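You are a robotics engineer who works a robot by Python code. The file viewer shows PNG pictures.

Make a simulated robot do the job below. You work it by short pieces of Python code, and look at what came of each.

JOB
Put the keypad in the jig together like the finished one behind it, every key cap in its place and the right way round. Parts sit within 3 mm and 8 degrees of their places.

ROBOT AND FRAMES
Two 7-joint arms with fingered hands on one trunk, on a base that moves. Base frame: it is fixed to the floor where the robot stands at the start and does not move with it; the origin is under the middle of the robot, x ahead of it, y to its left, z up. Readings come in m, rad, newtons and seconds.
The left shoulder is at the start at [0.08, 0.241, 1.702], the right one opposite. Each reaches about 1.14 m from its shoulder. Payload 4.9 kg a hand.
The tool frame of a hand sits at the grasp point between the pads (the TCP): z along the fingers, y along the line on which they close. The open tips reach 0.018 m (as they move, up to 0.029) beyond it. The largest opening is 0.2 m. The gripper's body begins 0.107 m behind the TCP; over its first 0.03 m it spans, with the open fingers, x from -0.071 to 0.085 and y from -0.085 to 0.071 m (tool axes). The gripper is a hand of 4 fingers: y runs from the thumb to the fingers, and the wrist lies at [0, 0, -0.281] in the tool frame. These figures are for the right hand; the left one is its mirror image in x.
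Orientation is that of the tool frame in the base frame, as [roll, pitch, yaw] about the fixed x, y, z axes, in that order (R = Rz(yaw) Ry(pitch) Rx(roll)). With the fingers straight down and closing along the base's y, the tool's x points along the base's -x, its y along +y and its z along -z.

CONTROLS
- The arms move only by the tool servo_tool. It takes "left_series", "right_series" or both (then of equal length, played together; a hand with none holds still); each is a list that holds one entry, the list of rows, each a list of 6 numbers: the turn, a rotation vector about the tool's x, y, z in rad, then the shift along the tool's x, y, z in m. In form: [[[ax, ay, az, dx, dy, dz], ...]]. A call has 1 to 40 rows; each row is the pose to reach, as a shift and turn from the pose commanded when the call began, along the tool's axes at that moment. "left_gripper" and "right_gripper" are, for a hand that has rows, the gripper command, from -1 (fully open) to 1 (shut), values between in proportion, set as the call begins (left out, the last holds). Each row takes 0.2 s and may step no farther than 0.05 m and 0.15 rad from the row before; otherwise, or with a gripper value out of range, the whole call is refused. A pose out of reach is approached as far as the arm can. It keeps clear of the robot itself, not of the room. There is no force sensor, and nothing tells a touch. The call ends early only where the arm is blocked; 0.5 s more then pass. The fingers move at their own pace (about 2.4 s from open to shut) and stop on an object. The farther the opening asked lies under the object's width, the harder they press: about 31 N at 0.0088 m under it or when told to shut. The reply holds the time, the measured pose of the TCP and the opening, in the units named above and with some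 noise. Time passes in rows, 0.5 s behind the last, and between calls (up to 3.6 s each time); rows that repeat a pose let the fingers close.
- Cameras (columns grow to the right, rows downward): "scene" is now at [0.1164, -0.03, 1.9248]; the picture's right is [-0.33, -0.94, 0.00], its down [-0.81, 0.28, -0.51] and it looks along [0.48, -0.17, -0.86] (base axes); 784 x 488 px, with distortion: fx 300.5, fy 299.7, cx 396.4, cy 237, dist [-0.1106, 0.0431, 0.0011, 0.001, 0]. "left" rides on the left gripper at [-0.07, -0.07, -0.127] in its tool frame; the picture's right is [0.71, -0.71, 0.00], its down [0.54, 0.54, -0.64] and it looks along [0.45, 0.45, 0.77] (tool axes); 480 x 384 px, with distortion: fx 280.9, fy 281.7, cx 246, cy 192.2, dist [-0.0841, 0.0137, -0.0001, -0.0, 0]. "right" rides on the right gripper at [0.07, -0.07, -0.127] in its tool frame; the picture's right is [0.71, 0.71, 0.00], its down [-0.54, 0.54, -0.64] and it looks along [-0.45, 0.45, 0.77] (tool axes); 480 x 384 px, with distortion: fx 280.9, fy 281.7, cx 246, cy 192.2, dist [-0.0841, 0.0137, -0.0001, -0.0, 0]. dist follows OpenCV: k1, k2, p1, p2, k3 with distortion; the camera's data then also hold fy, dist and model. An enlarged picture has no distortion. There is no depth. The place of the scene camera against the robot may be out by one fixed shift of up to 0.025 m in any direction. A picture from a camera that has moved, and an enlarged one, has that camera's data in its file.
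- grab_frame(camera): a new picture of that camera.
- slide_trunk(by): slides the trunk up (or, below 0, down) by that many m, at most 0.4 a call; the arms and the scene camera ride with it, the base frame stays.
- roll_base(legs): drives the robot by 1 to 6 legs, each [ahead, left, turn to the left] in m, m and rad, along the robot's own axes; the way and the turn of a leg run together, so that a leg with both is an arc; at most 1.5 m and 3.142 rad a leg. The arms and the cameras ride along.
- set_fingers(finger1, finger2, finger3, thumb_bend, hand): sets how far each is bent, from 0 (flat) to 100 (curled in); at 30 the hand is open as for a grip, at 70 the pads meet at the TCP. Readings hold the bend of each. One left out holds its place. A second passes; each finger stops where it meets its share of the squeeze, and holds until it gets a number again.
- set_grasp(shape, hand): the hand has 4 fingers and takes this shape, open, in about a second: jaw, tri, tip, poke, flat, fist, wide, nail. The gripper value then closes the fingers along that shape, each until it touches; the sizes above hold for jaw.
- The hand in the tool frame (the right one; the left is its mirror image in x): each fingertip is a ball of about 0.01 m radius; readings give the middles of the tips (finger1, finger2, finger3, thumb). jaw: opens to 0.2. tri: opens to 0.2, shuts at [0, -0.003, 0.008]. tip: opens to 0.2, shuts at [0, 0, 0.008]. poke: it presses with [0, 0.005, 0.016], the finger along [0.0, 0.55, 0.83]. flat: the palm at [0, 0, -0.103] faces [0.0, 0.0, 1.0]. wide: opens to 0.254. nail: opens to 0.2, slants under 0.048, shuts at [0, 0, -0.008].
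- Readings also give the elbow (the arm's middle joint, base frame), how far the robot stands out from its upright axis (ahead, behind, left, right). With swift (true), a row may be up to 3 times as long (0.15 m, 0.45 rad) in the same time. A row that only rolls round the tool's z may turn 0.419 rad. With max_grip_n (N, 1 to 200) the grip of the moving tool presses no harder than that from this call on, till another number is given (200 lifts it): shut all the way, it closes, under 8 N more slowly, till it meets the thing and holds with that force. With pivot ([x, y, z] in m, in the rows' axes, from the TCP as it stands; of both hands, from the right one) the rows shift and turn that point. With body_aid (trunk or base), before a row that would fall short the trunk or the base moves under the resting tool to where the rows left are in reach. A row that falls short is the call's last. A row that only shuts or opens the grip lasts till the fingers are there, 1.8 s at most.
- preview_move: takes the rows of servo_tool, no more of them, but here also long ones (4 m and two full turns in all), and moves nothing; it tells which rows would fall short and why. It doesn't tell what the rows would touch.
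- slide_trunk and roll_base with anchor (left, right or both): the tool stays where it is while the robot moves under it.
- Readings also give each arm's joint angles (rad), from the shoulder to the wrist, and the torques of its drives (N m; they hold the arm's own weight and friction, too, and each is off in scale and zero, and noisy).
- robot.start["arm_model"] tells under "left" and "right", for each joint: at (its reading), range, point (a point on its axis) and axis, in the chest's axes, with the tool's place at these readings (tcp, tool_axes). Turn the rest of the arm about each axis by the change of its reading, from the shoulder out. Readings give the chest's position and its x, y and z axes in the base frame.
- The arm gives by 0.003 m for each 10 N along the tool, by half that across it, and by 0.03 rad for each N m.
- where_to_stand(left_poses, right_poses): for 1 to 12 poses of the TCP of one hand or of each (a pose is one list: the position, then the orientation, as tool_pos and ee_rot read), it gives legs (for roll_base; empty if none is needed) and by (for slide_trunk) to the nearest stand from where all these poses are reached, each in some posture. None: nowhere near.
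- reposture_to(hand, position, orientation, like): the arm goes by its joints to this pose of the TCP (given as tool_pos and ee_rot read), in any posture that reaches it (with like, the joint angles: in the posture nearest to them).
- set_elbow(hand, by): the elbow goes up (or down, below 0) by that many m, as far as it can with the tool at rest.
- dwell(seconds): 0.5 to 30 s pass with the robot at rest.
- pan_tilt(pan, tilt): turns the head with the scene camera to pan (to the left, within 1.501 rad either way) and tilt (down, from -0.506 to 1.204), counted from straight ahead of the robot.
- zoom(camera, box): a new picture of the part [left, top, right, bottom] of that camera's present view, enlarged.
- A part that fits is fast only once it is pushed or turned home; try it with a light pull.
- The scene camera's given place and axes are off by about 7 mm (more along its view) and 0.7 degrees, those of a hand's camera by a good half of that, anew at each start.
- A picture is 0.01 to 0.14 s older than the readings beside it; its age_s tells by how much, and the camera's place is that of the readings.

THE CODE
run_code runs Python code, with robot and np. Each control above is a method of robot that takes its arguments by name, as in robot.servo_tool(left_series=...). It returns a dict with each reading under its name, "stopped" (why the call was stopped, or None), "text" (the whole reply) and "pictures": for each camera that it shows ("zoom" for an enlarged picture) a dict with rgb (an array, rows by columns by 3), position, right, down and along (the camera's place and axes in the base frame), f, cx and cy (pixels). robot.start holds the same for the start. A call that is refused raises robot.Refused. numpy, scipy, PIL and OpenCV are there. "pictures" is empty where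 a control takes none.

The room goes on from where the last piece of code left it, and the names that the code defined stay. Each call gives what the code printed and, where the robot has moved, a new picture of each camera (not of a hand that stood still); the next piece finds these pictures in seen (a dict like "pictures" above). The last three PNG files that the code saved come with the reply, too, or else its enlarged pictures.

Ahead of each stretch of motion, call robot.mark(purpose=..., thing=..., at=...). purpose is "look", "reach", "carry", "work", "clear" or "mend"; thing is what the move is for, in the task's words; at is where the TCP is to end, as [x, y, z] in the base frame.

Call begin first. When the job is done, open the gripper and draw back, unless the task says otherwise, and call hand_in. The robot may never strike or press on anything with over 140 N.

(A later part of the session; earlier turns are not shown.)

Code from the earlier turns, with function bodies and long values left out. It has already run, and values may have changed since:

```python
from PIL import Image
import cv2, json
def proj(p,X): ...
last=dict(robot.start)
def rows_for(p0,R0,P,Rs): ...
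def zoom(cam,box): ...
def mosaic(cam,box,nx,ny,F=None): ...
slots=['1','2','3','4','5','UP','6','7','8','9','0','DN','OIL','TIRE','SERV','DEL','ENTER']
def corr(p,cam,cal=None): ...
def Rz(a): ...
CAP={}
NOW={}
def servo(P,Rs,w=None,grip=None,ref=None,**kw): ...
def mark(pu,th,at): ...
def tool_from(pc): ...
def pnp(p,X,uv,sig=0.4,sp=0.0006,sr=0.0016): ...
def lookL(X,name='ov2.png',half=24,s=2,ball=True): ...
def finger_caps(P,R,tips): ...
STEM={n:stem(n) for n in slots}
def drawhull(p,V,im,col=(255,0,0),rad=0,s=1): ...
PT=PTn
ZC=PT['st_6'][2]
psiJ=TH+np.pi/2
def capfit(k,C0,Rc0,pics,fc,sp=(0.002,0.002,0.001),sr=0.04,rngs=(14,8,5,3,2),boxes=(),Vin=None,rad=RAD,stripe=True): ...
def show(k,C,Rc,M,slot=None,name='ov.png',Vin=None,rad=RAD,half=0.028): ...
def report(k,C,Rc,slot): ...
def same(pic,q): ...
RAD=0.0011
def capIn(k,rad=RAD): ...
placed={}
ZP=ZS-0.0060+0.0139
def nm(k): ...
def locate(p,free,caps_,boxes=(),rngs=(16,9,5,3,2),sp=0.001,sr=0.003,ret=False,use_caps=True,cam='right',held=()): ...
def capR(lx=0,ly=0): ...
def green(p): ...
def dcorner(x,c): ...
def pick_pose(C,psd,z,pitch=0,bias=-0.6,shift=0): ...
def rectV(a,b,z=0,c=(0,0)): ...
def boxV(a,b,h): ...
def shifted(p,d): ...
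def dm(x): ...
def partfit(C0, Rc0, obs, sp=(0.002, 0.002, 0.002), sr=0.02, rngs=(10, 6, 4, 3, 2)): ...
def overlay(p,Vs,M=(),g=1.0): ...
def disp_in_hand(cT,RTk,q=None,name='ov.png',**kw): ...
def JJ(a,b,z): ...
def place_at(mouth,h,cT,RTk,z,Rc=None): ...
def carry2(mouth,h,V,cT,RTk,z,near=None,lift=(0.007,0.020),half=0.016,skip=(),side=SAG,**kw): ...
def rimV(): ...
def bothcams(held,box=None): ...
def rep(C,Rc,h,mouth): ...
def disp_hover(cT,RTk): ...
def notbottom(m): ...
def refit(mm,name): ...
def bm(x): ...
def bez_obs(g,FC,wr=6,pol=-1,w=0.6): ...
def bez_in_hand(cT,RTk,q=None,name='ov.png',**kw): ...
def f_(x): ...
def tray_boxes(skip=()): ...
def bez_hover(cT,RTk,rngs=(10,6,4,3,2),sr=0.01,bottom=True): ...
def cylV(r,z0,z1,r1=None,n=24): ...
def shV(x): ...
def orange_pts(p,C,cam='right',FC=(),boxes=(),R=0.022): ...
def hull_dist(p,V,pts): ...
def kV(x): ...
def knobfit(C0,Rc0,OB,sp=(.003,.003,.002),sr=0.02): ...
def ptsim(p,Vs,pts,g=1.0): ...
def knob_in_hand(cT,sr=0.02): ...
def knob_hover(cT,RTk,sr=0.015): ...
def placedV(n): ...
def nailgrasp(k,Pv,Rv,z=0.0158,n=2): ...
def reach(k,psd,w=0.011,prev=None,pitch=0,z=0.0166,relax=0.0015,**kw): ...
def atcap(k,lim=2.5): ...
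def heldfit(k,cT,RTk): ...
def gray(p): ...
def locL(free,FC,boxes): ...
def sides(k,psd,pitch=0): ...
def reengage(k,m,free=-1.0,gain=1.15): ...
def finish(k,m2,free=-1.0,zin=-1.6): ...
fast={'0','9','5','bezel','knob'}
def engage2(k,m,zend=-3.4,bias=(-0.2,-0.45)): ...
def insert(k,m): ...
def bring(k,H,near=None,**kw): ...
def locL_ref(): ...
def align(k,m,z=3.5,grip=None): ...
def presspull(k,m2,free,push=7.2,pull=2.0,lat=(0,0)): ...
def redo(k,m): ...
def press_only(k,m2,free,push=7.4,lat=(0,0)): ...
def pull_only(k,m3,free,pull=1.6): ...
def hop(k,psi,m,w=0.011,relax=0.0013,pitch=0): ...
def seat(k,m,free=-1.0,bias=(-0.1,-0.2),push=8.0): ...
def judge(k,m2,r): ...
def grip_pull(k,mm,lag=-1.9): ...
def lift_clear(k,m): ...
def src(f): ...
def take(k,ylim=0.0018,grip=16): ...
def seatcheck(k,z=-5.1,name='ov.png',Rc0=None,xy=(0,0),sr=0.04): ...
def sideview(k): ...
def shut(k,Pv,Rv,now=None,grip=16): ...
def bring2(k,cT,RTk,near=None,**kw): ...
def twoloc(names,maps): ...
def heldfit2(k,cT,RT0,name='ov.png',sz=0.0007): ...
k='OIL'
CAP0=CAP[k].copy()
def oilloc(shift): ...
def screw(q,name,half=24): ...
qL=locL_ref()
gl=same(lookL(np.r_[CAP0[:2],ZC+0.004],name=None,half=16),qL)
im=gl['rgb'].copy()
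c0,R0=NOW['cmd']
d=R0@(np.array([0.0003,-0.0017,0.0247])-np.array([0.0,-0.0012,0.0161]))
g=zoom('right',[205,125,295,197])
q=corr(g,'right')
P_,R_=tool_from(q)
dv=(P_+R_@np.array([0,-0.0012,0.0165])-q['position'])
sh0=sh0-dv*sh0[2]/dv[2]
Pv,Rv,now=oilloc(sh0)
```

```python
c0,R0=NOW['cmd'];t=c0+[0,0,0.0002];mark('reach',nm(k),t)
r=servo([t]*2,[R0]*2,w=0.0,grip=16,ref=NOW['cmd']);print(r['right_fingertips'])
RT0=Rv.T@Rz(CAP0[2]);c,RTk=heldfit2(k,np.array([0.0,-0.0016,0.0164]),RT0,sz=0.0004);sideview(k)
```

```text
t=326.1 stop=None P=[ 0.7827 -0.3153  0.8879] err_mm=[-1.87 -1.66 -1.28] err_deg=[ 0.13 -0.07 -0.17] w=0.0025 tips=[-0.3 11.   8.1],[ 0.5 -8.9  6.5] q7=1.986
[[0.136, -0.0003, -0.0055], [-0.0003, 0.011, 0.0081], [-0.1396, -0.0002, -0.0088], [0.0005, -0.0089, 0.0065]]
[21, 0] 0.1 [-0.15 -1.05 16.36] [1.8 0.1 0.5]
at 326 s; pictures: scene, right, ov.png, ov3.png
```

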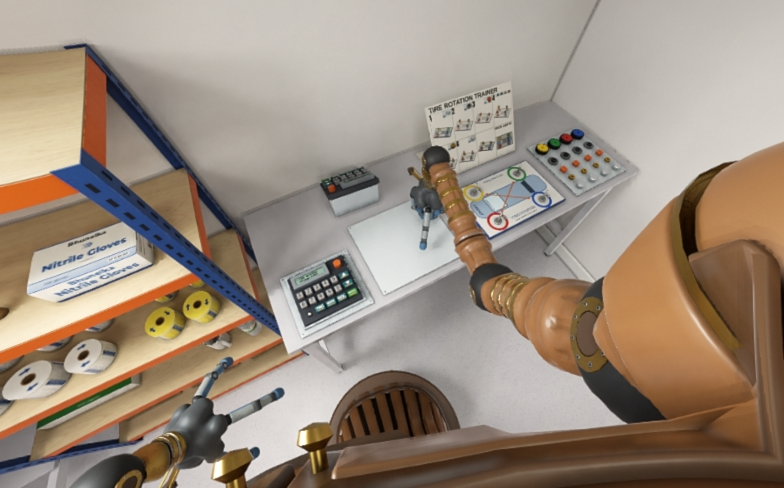

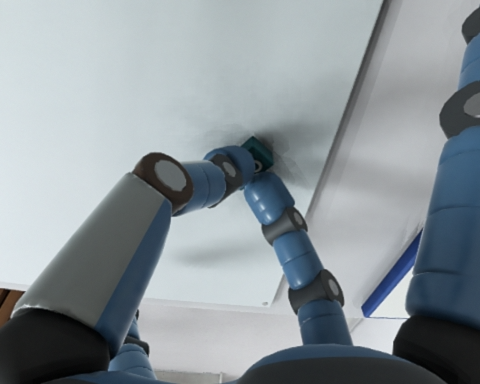

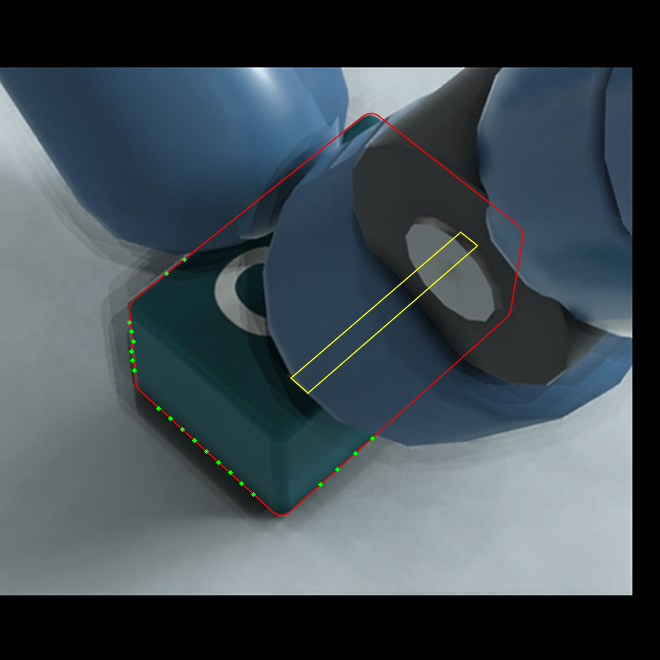

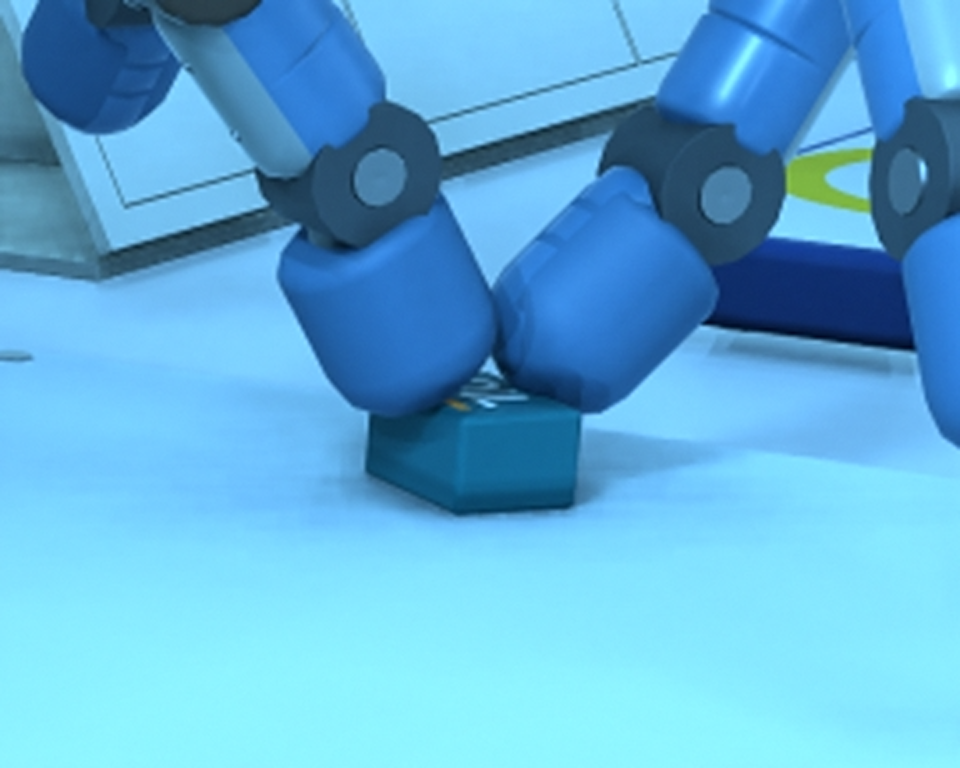

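```python
m=bring2(k,np.array([-0.0001,-0.0012,0.0163]),RT0,near=psiJ,lx=-0.8,ly=1.0,hold=1);print(last['right_fingertips'],last['right_joint torques'])
```

```text
22 rows; near: {}
every row is in reach
cap clearance (np.float64(0.02432089143344103), 'pTIRE')
t=330.8 stop=None P=[0.5511 0.1665 0.9235] err_mm=[-0.14 -0.7  -0.09] err_deg=[-0.08 -0.01 -0.09] w=0.0023 tips=[-0.3 11.   8.1],[-0.2 -8.6  8.7] q7=0.834
locate right ['s9', 'sUP', 's4', 's3', 's8', 's6', 's1'] d [ 0.4  0.9  2.3  0.2 -0.3  0.1] med 0.2
left ref 65 d [ 0.52 -1.58  0.47  0.09  0.17 -0.42] med 0.13
right only [21, 0] 0.25 OIL: bottom - stem top (right,up,z) mm [ 0.   -0.04  4.67]  rot deg [-0.84  0.63 -0.13]
both [21, 0, 30] 0.21 OIL: bottom - stem top (right,up,z) mm [0.11 0.05 4.3 ]  rot deg [-0.52  0.81 -0.4 ]
in tool [ 0.05 -1.1  16.57] [ 0.21 -0.22 -0.24] vision-cmd [-0.09 -0.26 -0.33]
[[0.116, -0.0007, 0.0069], [-0.0003, 0.011, 0.0081], [-0.1147, 0.0, 0.0057], [-0.0002, -0.0086, 0.0087]] [0.73, 15.26, 4.62, 13.05, 0.09, -0.01, 0.03]
at 331 s; pictures: scene, right, ov.png
```

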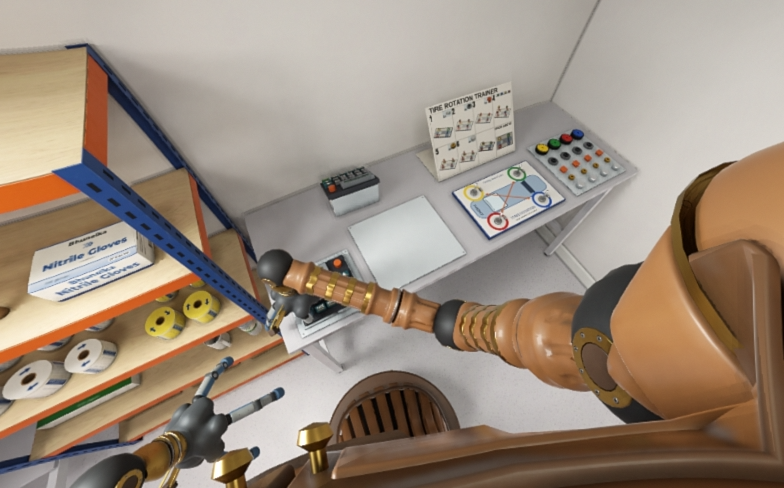

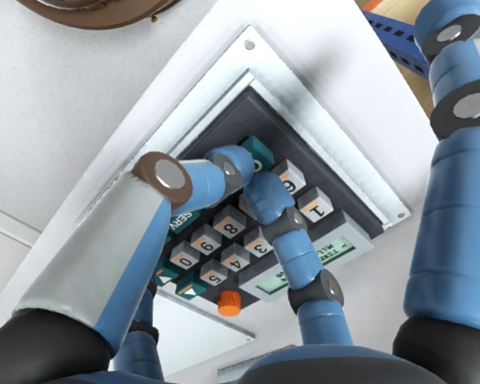

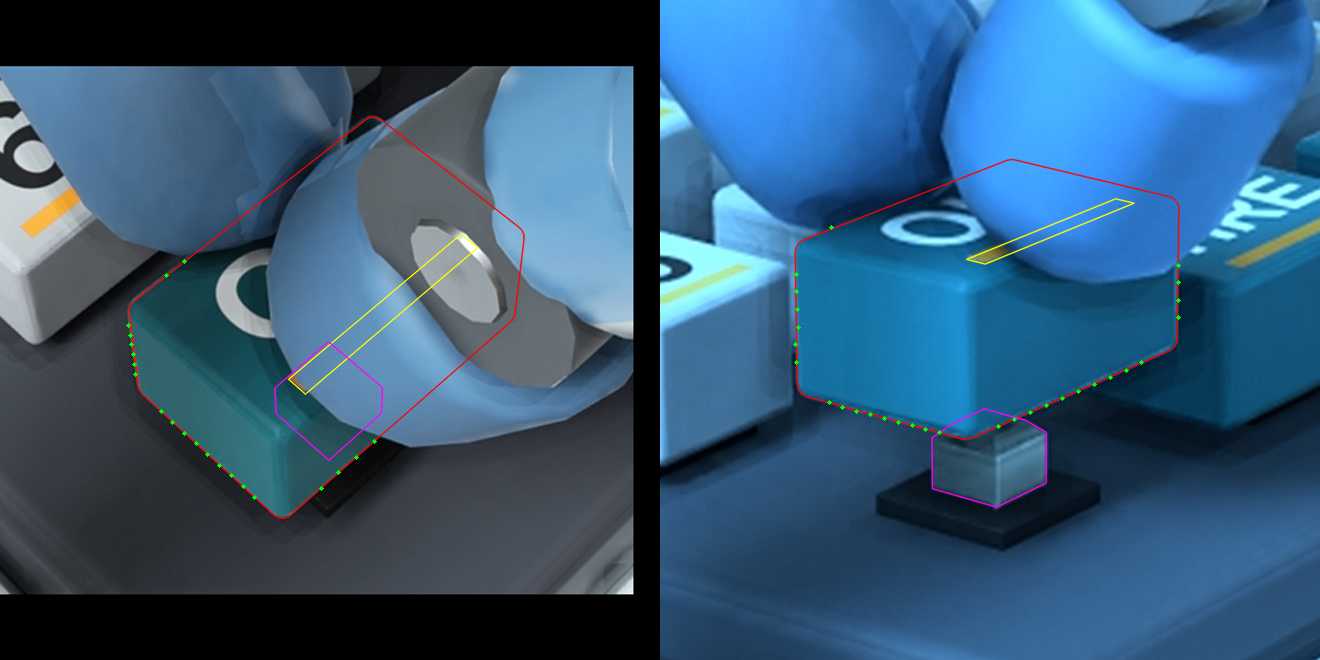

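```python
m3=seat(k,m,free=-0.5,bias=(0.0,-0.25));print(last['right_joint torques'])
```

```text
t=331.8 stop=None P=[0.55   0.1674 0.9168] err_mm=[-0.5  -0.16  1.03] err_deg=[ 0.37 -0.29  0.13] w=0.0023 tips=[-0.3 11.   8.1],[-0.2 -8.6  8.7] q7=0.827
locate right ['s7', 's9', 'sUP', 's4', 's3', 's8', 's6', 's1'] d [-0.  -0.8  3.2  0.   0.3  0.3] med 0.2
left ref 60 d [ 0.76 -1.51  0.39  0.2   0.24 -0.18] med 0.12
right only [21, 0] 0.2 OIL: bottom - stem top (right,up,z) mm [ 0.06 -0.17 -2.15]  rot deg [ 0.25 -0.22  0.4 ]
both [21, 0, 26] 0.21 OIL: bottom - stem top (right,up,z) mm [-0.13 -0.39 -1.72]  rot deg [0.12 0.18 0.23]
in tool [ 0.25 -1.2  16.06] [-0.21 -0.16  0.11] vision-cmd [-0.22 -0.49  0.94]
t=332.7 stop=None P=[0.5519 0.1675 0.9134] err_mm=[ 1.11 -0.1   8.48] err_deg=[ 0.16 -0.22  0.14] w=0.002 tips=[-0.3 10.4  7.9],[-0.2 -8.6  8.7] q7=0.827
elbow torque 4.29
locate right ['s7', 's9', 's4', 's3', 's8', 's6', 's1'] d [ 0.2 -0.4  4.5 -0.7 -1.3  0.1] med 0.22
left ref 49 d [-0.44 -1.13  1.24 -0.72 -0.2  -1.21] med 0.11
right only [21, 0] 0.22 OIL: bottom - stem top (right,up,z) mm [-0.22 -0.05 -5.84]  rot deg [-0.09 -0.3   0.31]
both [20, 0, 28] 0.37 OIL: bottom - stem top (right,up,z) mm [-0.42 -0.25 -5.77]  rot deg [-0.46  1.35 -0.01]
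in tool [ 0.04 -1.25 15.9 ] [-0.52  1.31 -0.2 ] vision-cmd [-0.16 -0.14  7.56]
[1.69, 10.34, 3.41, 4.29, -0.48, -0.32, 0.07]
at 333 s; pictures: scene, right, ov2.png, ov3.png
```

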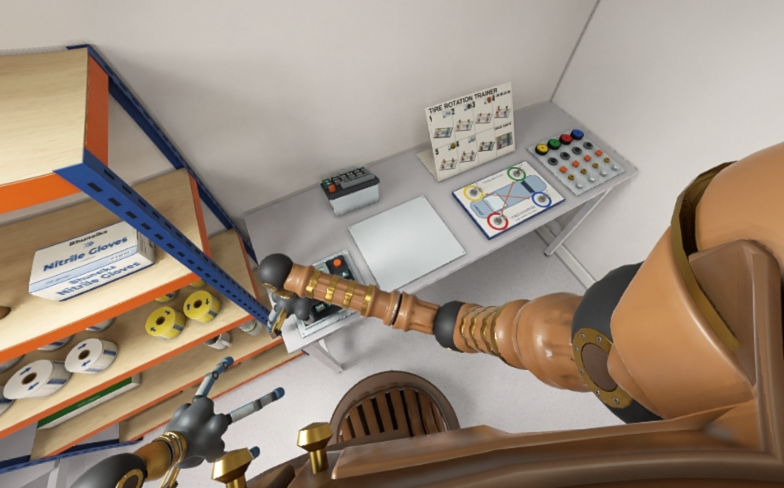

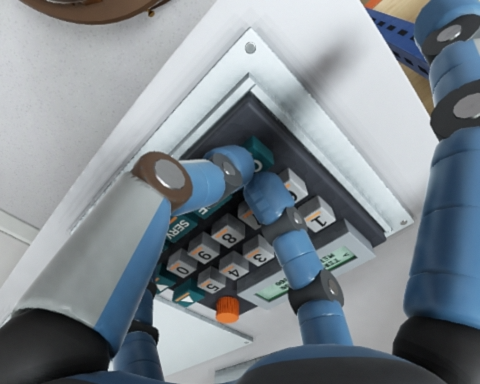

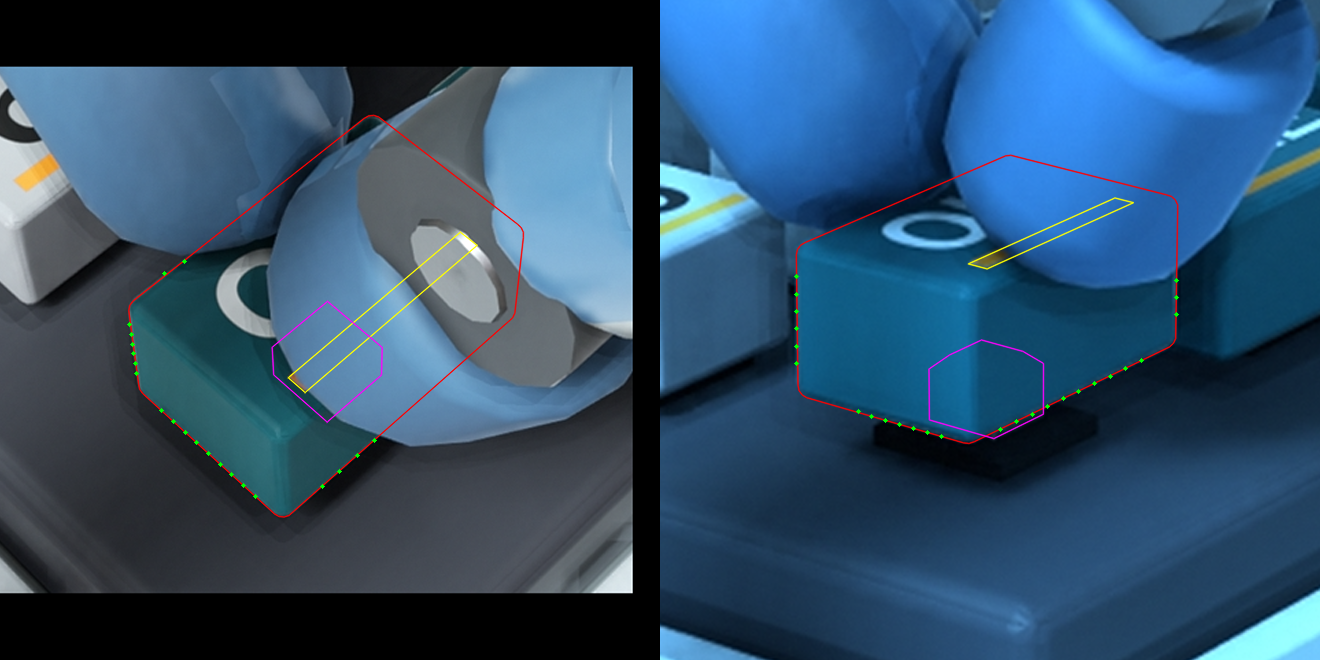

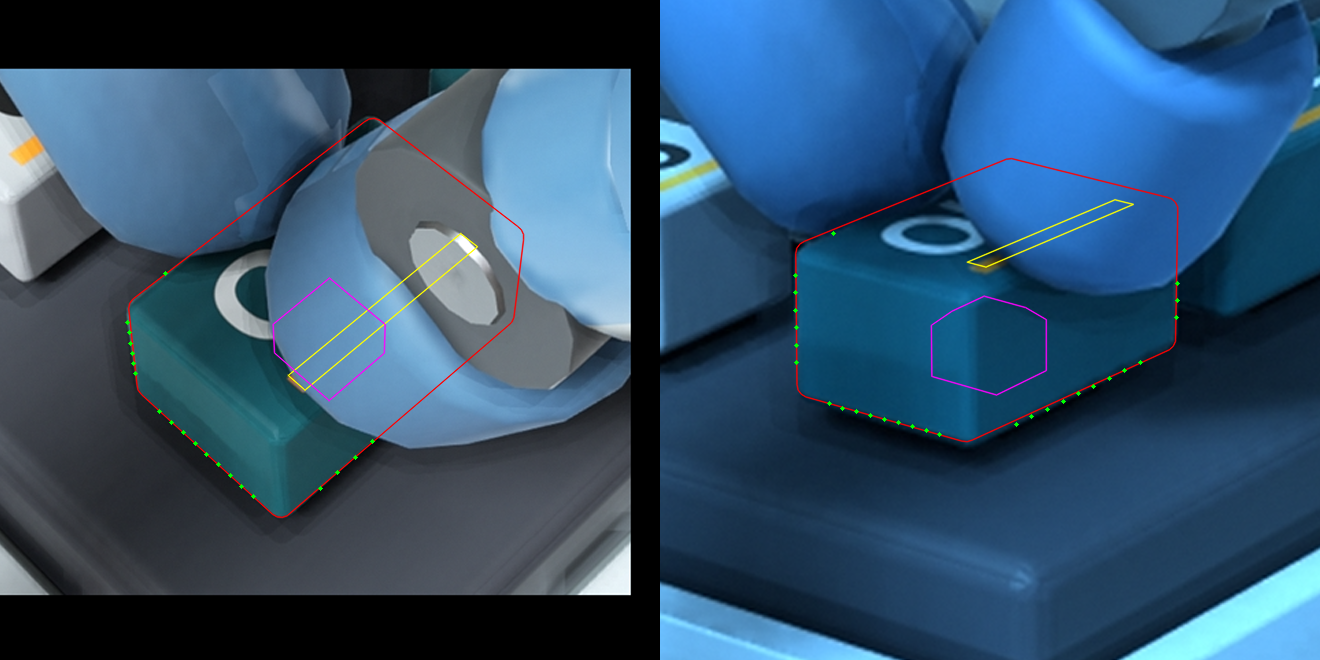

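```python
m=pull_only(k,m3,-0.5,pull=1.3)
```

```text
t=333.6 stop=None P=[0.5515 0.167  0.9115] err_mm=[ 0.68 -0.61 -2.76] err_deg=[ 0.07 -0.03  0.13] w=0.0019 tips=[-0.3 10.4  7.9],[-0.2 -8.6  8.7] q7=0.827
locate right ['s7', 's9', 'sUP', 's4', 's3', 's8', 's6', 's1'] d [-0.6 -0.6  3.8  0.  -0.  -1.2] med 0.21
left ref 58 d [ 0.52 -1.75  0.32  0.53  0.06 -0.42] med 0.12
right only [22, 0] 0.18 OIL: bottom - stem top (right,up,z) mm [-0.25 -0.2  -5.67]  rot deg [-0.69  0.26  0.16]
both [20, 0, 29] 0.38 OIL: bottom - stem top (right,up,z) mm [-0.3  -0.18 -5.86]  rot deg [-0.76  1.31  0.1 ]
in tool [ 0.11 -1.27 16.04] [-0.1   0.07  0.09] vision-cmd [ 0.07 -0.25 -1.75]
elbow torque 13.48 lag -1.75
t=333.9 stop=None P=[0.5515 0.167  0.9114] err_mm=[ 0.68 -0.61 -3.26] err_deg=[ 0.07 -0.03  0.13] w=0.0018 tips=[-0.3 10.4  7.9],[-0.2 -8.6  8.7] q7=0.827
locate right ['s7', 's9', 'sUP', 's4', 's3', 's8', 's6', 's1'] d [-0.6 -0.8  3.8  0.   0.1 -1.4] med 0.21
left ref 58 d [ 0.38 -2.58  0.7   1.05  0.19 -0.33] med 0.11
right only [21, 0] 0.17 OIL: bottom - stem top (right,up,z) mm [-0.26 -0.27 -5.59]  rot deg [-0.7   0.27  0.18]
both [21, 0, 29] 0.51 OIL: bottom - stem top (right,up,z) mm [-0.28 -0.19 -5.85]  rot deg [-0.67  1.14  0.16]
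in tool [ 0.15 -1.26 16.13] [-0.01 -0.09  0.16] vision-cmd [ 0.05 -0.28 -2.05]
elbow torque 13.09 lag -2.05
t=334.4 stop=None P=[0.5502 0.1673 0.914 ] err_mm=[-0.6  -0.22 -1.12] err_deg=[-0.03 -0.2   0.06] w=0.0018 tips=[-0.3 10.4  7.9],[-0.2 -8.6  8.7] q7=0.831
locate right ['s7', 's9', 'sUP', 's4', 's3', 's8', 's6', 's1'] d [ 0.9 -0.8  1.   0.4 -0.3  0.9] med 0.19
left ref 58 d [-1.7  -2.82  0.05  1.02 -1.16 -0.2 ] med 0.12
right only [22, 0] 0.16 OIL: bottom - stem top (right,up,z) mm [-0.37 -0.52 -5.24]  rot deg [-0.64  0.13  0.17]
both [21, 0, 30] 0.68 OIL: bottom - stem top (right,up,z) mm [-0.29 -0.26 -5.82]  rot deg [-0.5   1.1   0.36]
in tool [-0.   -1.1  16.41] [0.14 0.   0.32] vision-cmd [-0.27 -0.11 -2.13]
elbow torque 14.68 lag -2.13
OIL HOME, holds
at 334 s; pictures: scene, ov3.png
```

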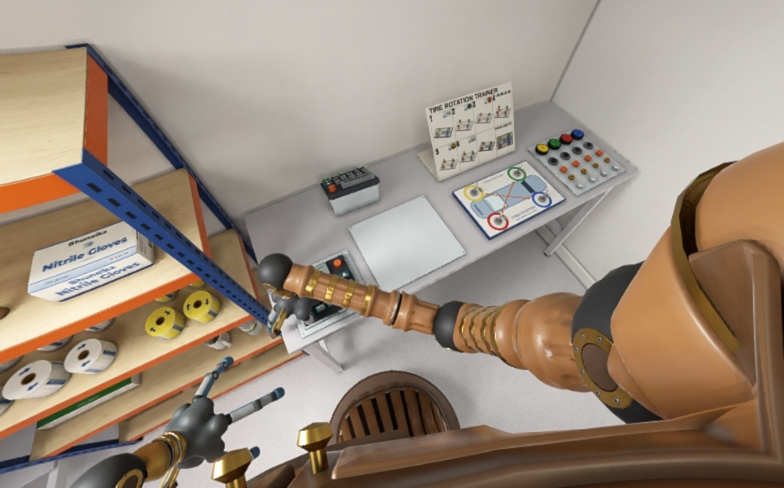

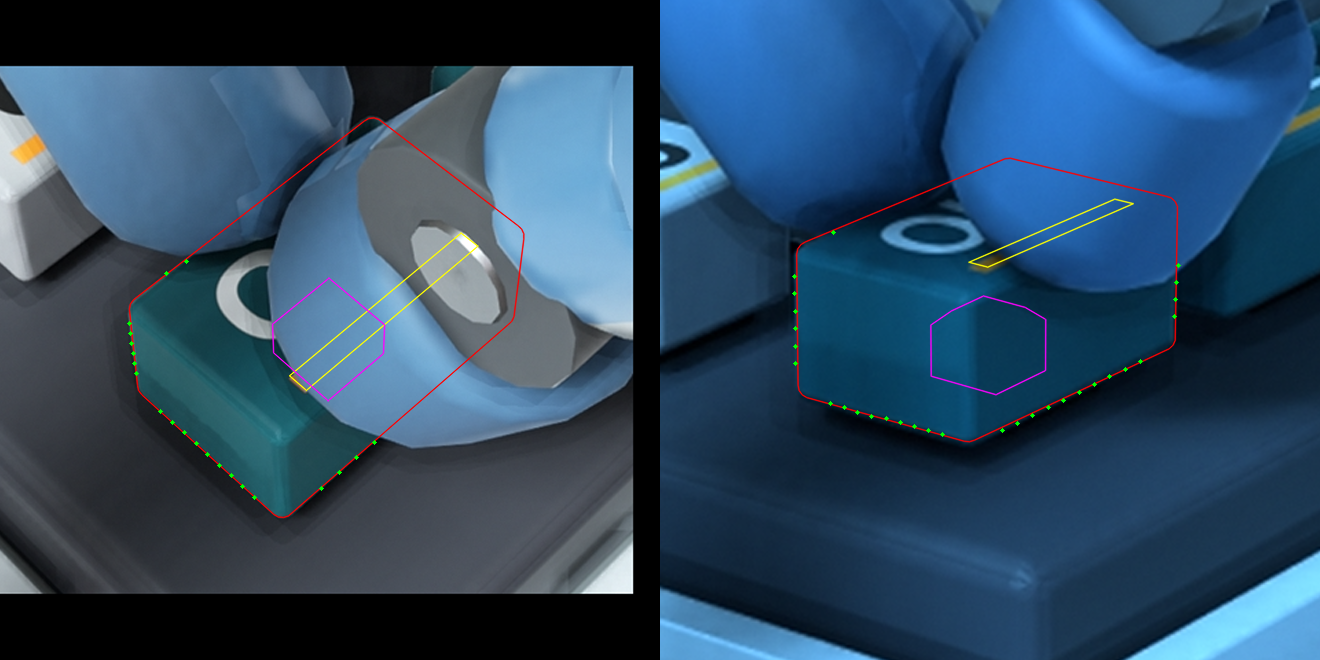

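```python
c0,R0=NOW['cmd'];up=np.array([0,0,1.]);end=np.array([0.495,0.085,1.065])
mark('clear',nm(k),end)
r=servo([c0-up*0.0018,c0-up*0.0018,c0+up*0.004,c0+up*0.016,c0+up*0.036],[R0]*5,w=0.011,ref=NOW['cmd'])
s=NOW['cmd'][0];pts=np.array([s,s+up*0.06,end-up*0.02+[0.015,0.025,0],end]);T=np.array([0.13,0.29,0.47,0.66,0.83,0.95,1.0])
P=[((1-t)**3*pts[0]+3*(1-t)**2*t*pts[1]+3*(1-t)*t*t*pts[2]+t**3*pts[3]) for t in T]
print(robot.preview_move(right_series=[rows_for(*NOW['cmd'],P,[R0]*len(P))])['text'].split('\n')[0])
r=servo(P,[R0]*len(P),ref=NOW['cmd'],right_gripper=-1.0);print(r['left_gripper_width'],r['right_gripper_width'])
```

```text
t=335.9 stop=None P=[0.5488 0.1685 0.951 ] err_mm=[-2.    0.91 -0.15] err_deg=[-0.09 -0.13  0.12] w=0.0117 tips=[ 0.3 15.   7.5],[  0.2 -15.7   8. ] q7=0.845
every row is in reach
t=338.0 stop=None P=[0.4951 0.084  1.0644] err_mm=[ 0.12 -1.05 -0.6 ] err_deg=[ 0.3  -0.36  0.04] w=0.1979 tips=[  0.3 108.3   7.8],[  -0.2 -110.4    8.2] q7=1.21
0.2 0.1979
at 338 s; pictures: scene, right
```

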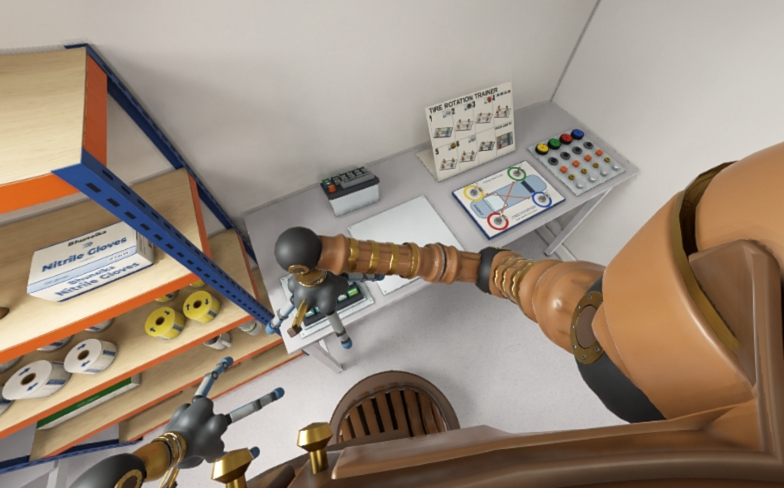

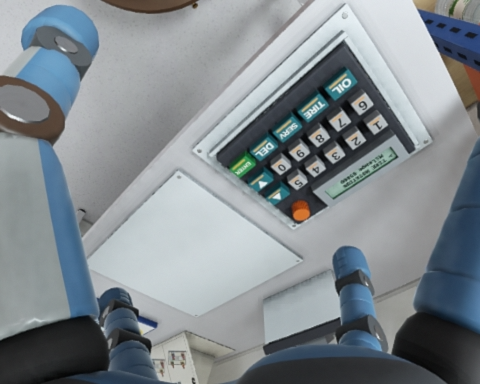

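```python
mR=mosaic('right',[205,25,435,240],3,3);pR=corr(mR,'right')
# rectified top view at cap-top level
def rect(p,z,a0=-35,a1=195,b0=-65,b1=125,s=5):
    A,B=np.meshgrid(np.arange(a0,a1,1/s),np.arange(b1,b0,-1/s));o=JJ(0,0,0);ex=JJ(1,0,0)-o;ey=JJ(0,1,0)-o
    X=o+A[...,None]*ex+B[...,None]*ey;X[...,2]=z;uv=proj(p,X.reshape(-1,3)).reshape(A.shape+(2,)).astype(np.float32)
    return cv2.remap(p['rgb'],uv[...,0],uv[...,1],cv2.INTER_CUBIC)
qR=locate(pR,[],[],[placedV(n) for n in placed],rngs=(12,7,4,2,2))
Image.fromarray(rect(qR,ZP)).save('top.png')
mL=mosaic('left',[165,160,335,260],3,2);qL=same(mL,locL_ref());im=mL['rgb'].copy()
Image.fromarray(im[::-1,::-1]).save('side.png')
caps=[n for n in slots if n in placed];print(len(caps),caps,sorted(fast))
for n in caps:
    C0=np.r_[STEM[n][:2],ZP];pb=[placedV(x) for x in placed if x!=n]
    u,v=proj(corr(robot.grab_frame(camera='right')['pictures']['right'],'right'),C0-[0,0,0.005])[0];gR=same(zoom('right',[u-25,v-20,u+25,v+20]),qR)
    gL=same(lookL(C0-[0,0,0.007],name=None,half=20),qL)
    C,Rc,M,info=capfit(n,C0,capR(),[('right',gR),('left',gL)],[],rngs=(10,7,4,3,2),sp=(.001,.001,.002),sr=0.02,rad=RAD,boxes=pb);report(n,C,Rc,n);
g=zoom('scene',[305,150,395,222]);Image.fromarray(cv2.resize(g['rgb'],None,fx=1.5,fy=1.5,interpolation=cv2.INTER_CUBIC)).save('model.png')
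```

```text
locate right ['sDN', 's7', 's0', 's9', 'sUP', 's5', 's4', 's3', 's8', 's6', 's2', 's1', 'sENTER', 'sDEL', 'sSERV', 'sTIRE', 'sOIL'] d [-1.8  0.1  3.  -0.7 -1.2 -0.3] med 0.18
left ref 95 d [ 0.19 -2.97  0.67  1.2  -0.05 -0.24] med 0.11
17 ['1', '2', '3', '4', '5', 'UP', '6', '7', '8', '9', '0', 'DN', 'OIL', 'TIRE', 'SERV', 'DEL', 'ENTER'] ['0', '1', '2', '3', '4', '5', '6', '7', '8', '9', 'DEL', 'DN', 'ENTER', 'OIL', 'SERV', 'TIRE', 'UP', 'bezel', 'knob']
1: bottom - stem top (right,up,z) mm [-0.07 -0.07 -5.89]  rot deg [ 0.11 -0.73 -1.29]
2: bottom - stem top (right,up,z) mm [-0.26 -0.1  -5.87]  rot deg [-0.15  1.26  0.04]
3: bottom - stem top (right,up,z) mm [-0.14 -0.08 -5.82]  rot deg [-0.02  0.62  0.35]
4: bottom - stem top (right,up,z) mm [ 0.    0.04 -6.07]  rot deg [0.24 0.32 0.43]
5: bottom - stem top (right,up,z) mm [ 0.41  0.93 -6.34]  rot deg [0.14 1.27 1.48]
UP: bottom - stem top (right,up,z) mm [ 0.25  0.13 -6.19]  rot deg [0.22 0.09 0.54]
6: bottom - stem top (right,up,z) mm [ 0.1  -0.04 -5.85]  rot deg [ 0.13 -1.26 -0.87]
7: bottom - stem top (right,up,z) mm [-0.24 -0.06 -5.86]  rot deg [0.08 1.1  0.41]
8: bottom - stem top (right,up,z) mm [-0.12 -0.01 -5.92]  rot deg [0.08 0.67 0.53]
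9: bottom - stem top (right,up,z) mm [ 0.04  0.11 -6.09]  rot deg [ 0.07  0.41 -0.13]
0: bottom - stem top (right,up,z) mm [ 0.08  0.08 -6.08]  rot deg [ 0.12  0.34 -0.1 ]
DN: bottom - stem top (right,up,z) mm [ 0.28  0.2  -6.26]  rot deg [0.18 0.23 0.04]
OIL: bottom - stem top (right,up,z) mm [-0.49 -0.16 -5.68]  rot deg [-0.17  1.13  0.68]
TIRE: bottom - stem top (right,up,z) mm [-0.09  0.02 -5.96]  rot deg [-0.07  0.58  0.67]
SERV: bottom - stem top (right,up,z) mm [ 0.03  0.1  -6.04]  rot deg [ 0.    0.28 -0.04]
DEL: bottom - stem top (right,up,z) mm [ 0.2   0.1  -6.01]  rot deg [0.2  0.12 0.12]
ENTER: bottom - stem top (right,up,z) mm [ 0.21  0.17 -6.21]  rot deg [-0.01  0.48  0.09]
at 338 s; pictures: top.png, side.png, model.png
```

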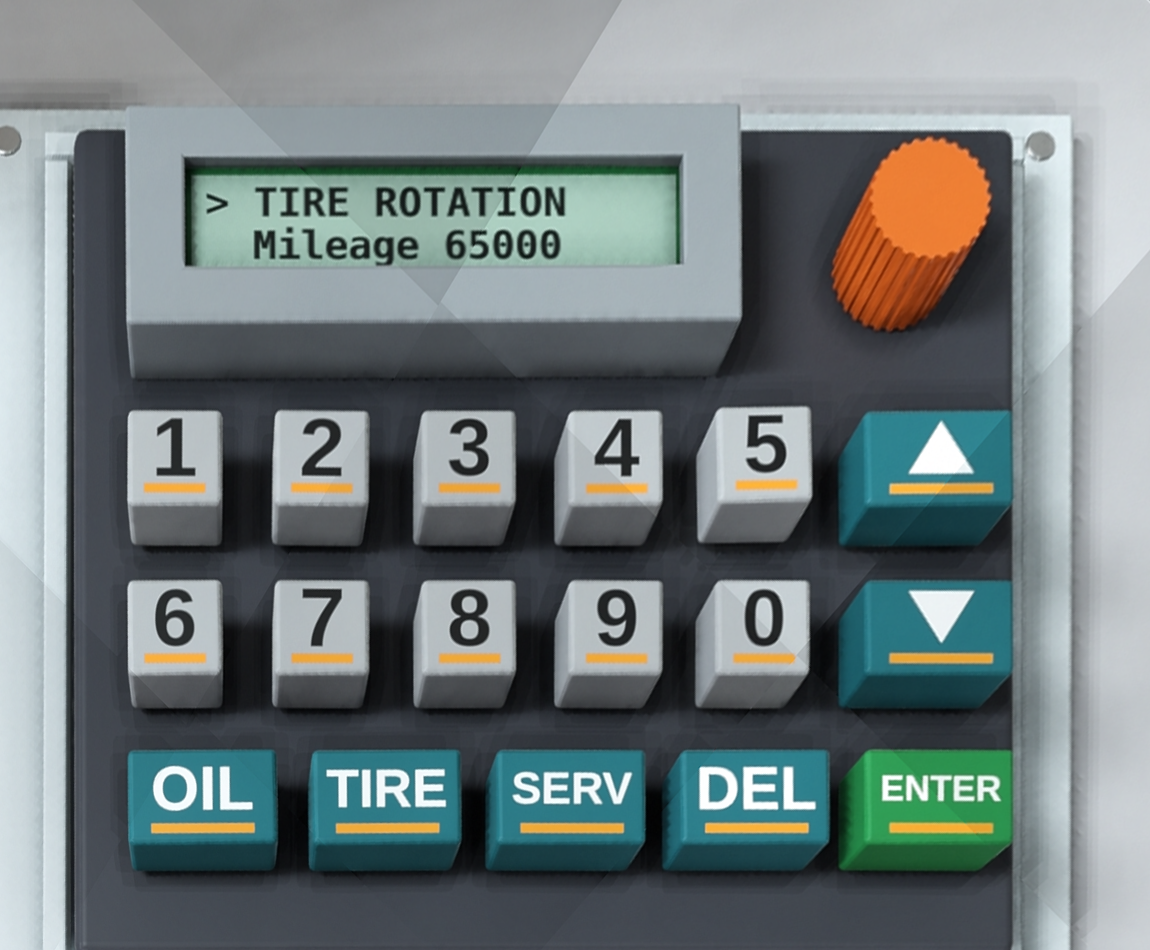

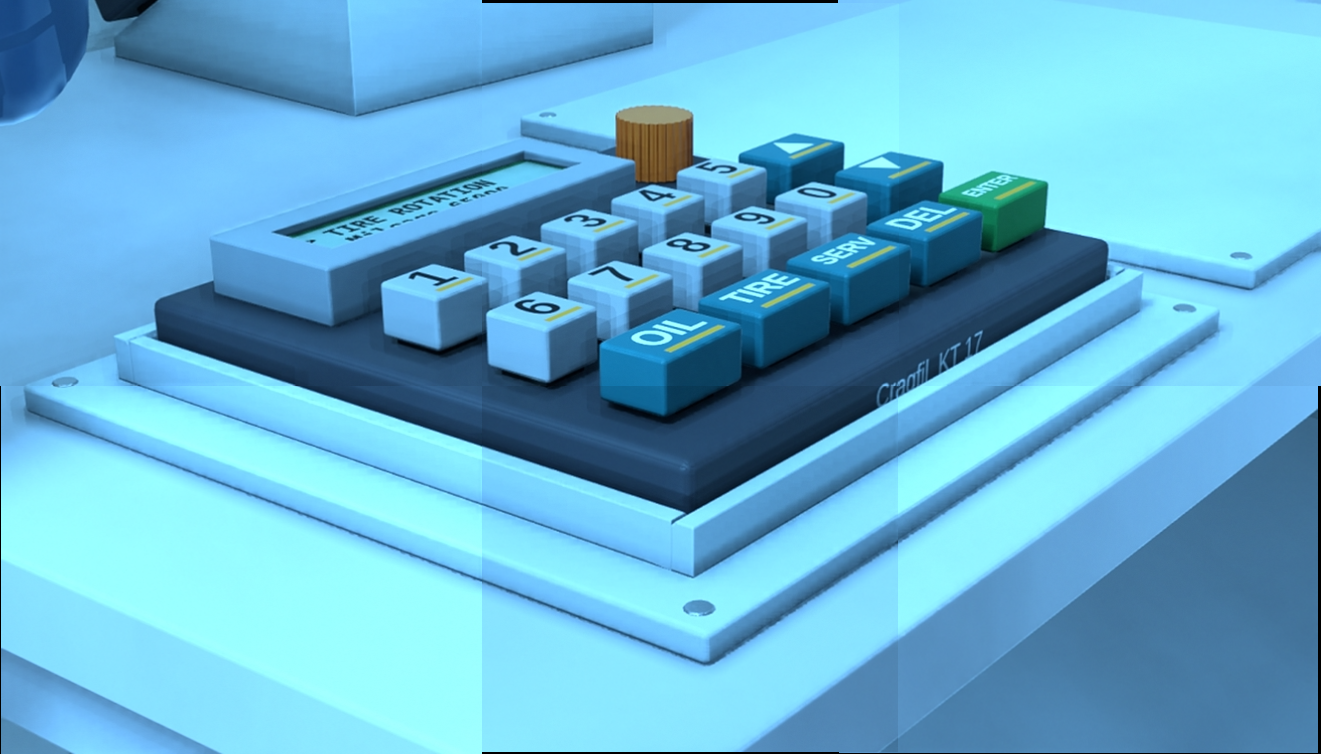

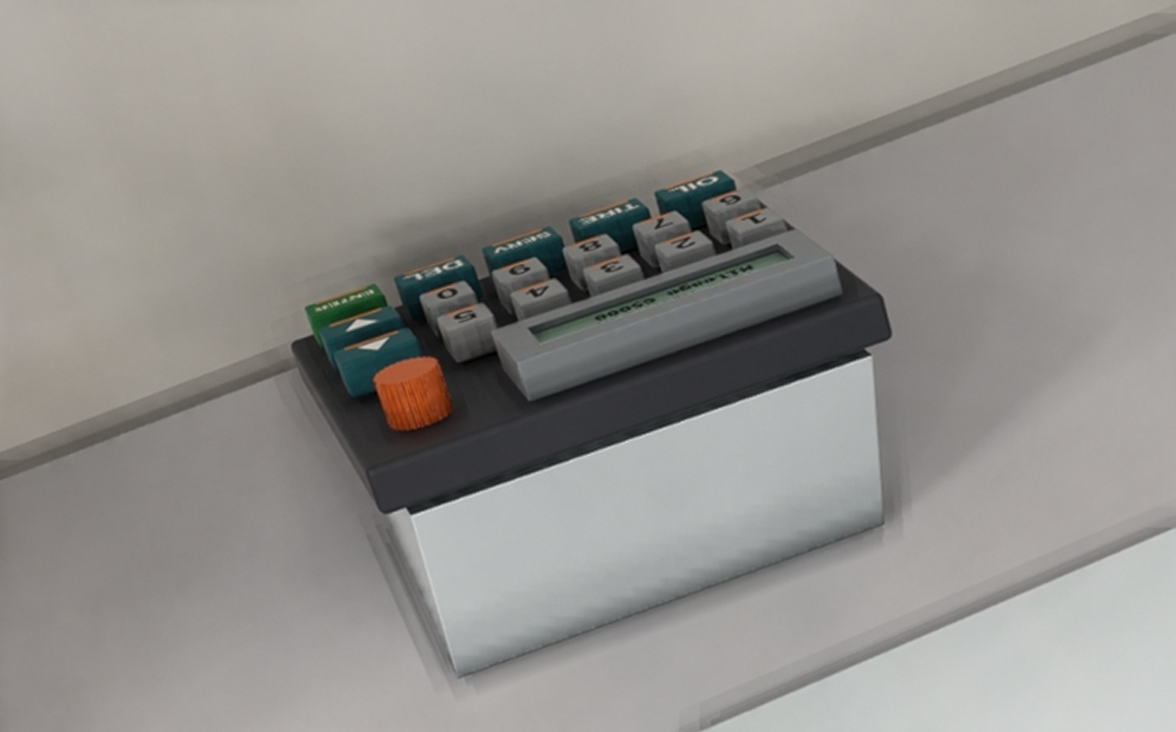

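```python
C5=np.r_[STEM['5'][:2],ZP]
gL=same(lookL(C5-[0,0,0.004],name=None,half=18),qL)
u,v=proj(corr(robot.grab_frame(camera='right')['pictures']['right'],'right'),C5-[0,0,0.005])[0];gR=same(zoom('right',[u-37,v-30,u+37,v+30]),qR)
ims=[]
for g in(gR,gL):
    im=cv2.resize(g['rgb'],None,fx=2,fy=2,interpolation=cv2.INTER_CUBIC)
    for n in('4','5','0','9','UP','DN'):
        V=placedV(n);uv=proj(g,V)*2+0.5
        for a,b in((4,5),(5,6),(6,7),(7,4)): cv2.line(im,tuple((uv[a]*16).astype(int)),tuple((uv[b]*16).astype(int)),(255,0,0),1,cv2.LINE_AA,4)
    ims.append(im[::-1,::-1])
Image.fromarray(ims[0]).save('ov.png');Image.fromarray(ims[1]).save('ov2.png')
tR=rect(gR,ZP,a0=70,a1=172,b0=-15,b1=50,s=12);tL=rect(gL,ZP,a0=70,a1=172,b0=-15,b1=50,s=12)
o=np.vstack([tR,tL])
for y in(0,tR.shape[0]):
    for b in(34-6,-6): cv2.line(o,(0,int(y+(50-b)*12)),(o.shape[1],int(y+(50-b)*12)),(255,0,0),1)
Image.fromarray(o).save('ov3.png')
```

```text
at 338 s; pictures: ov.png, ov2.png, ov3.png
```

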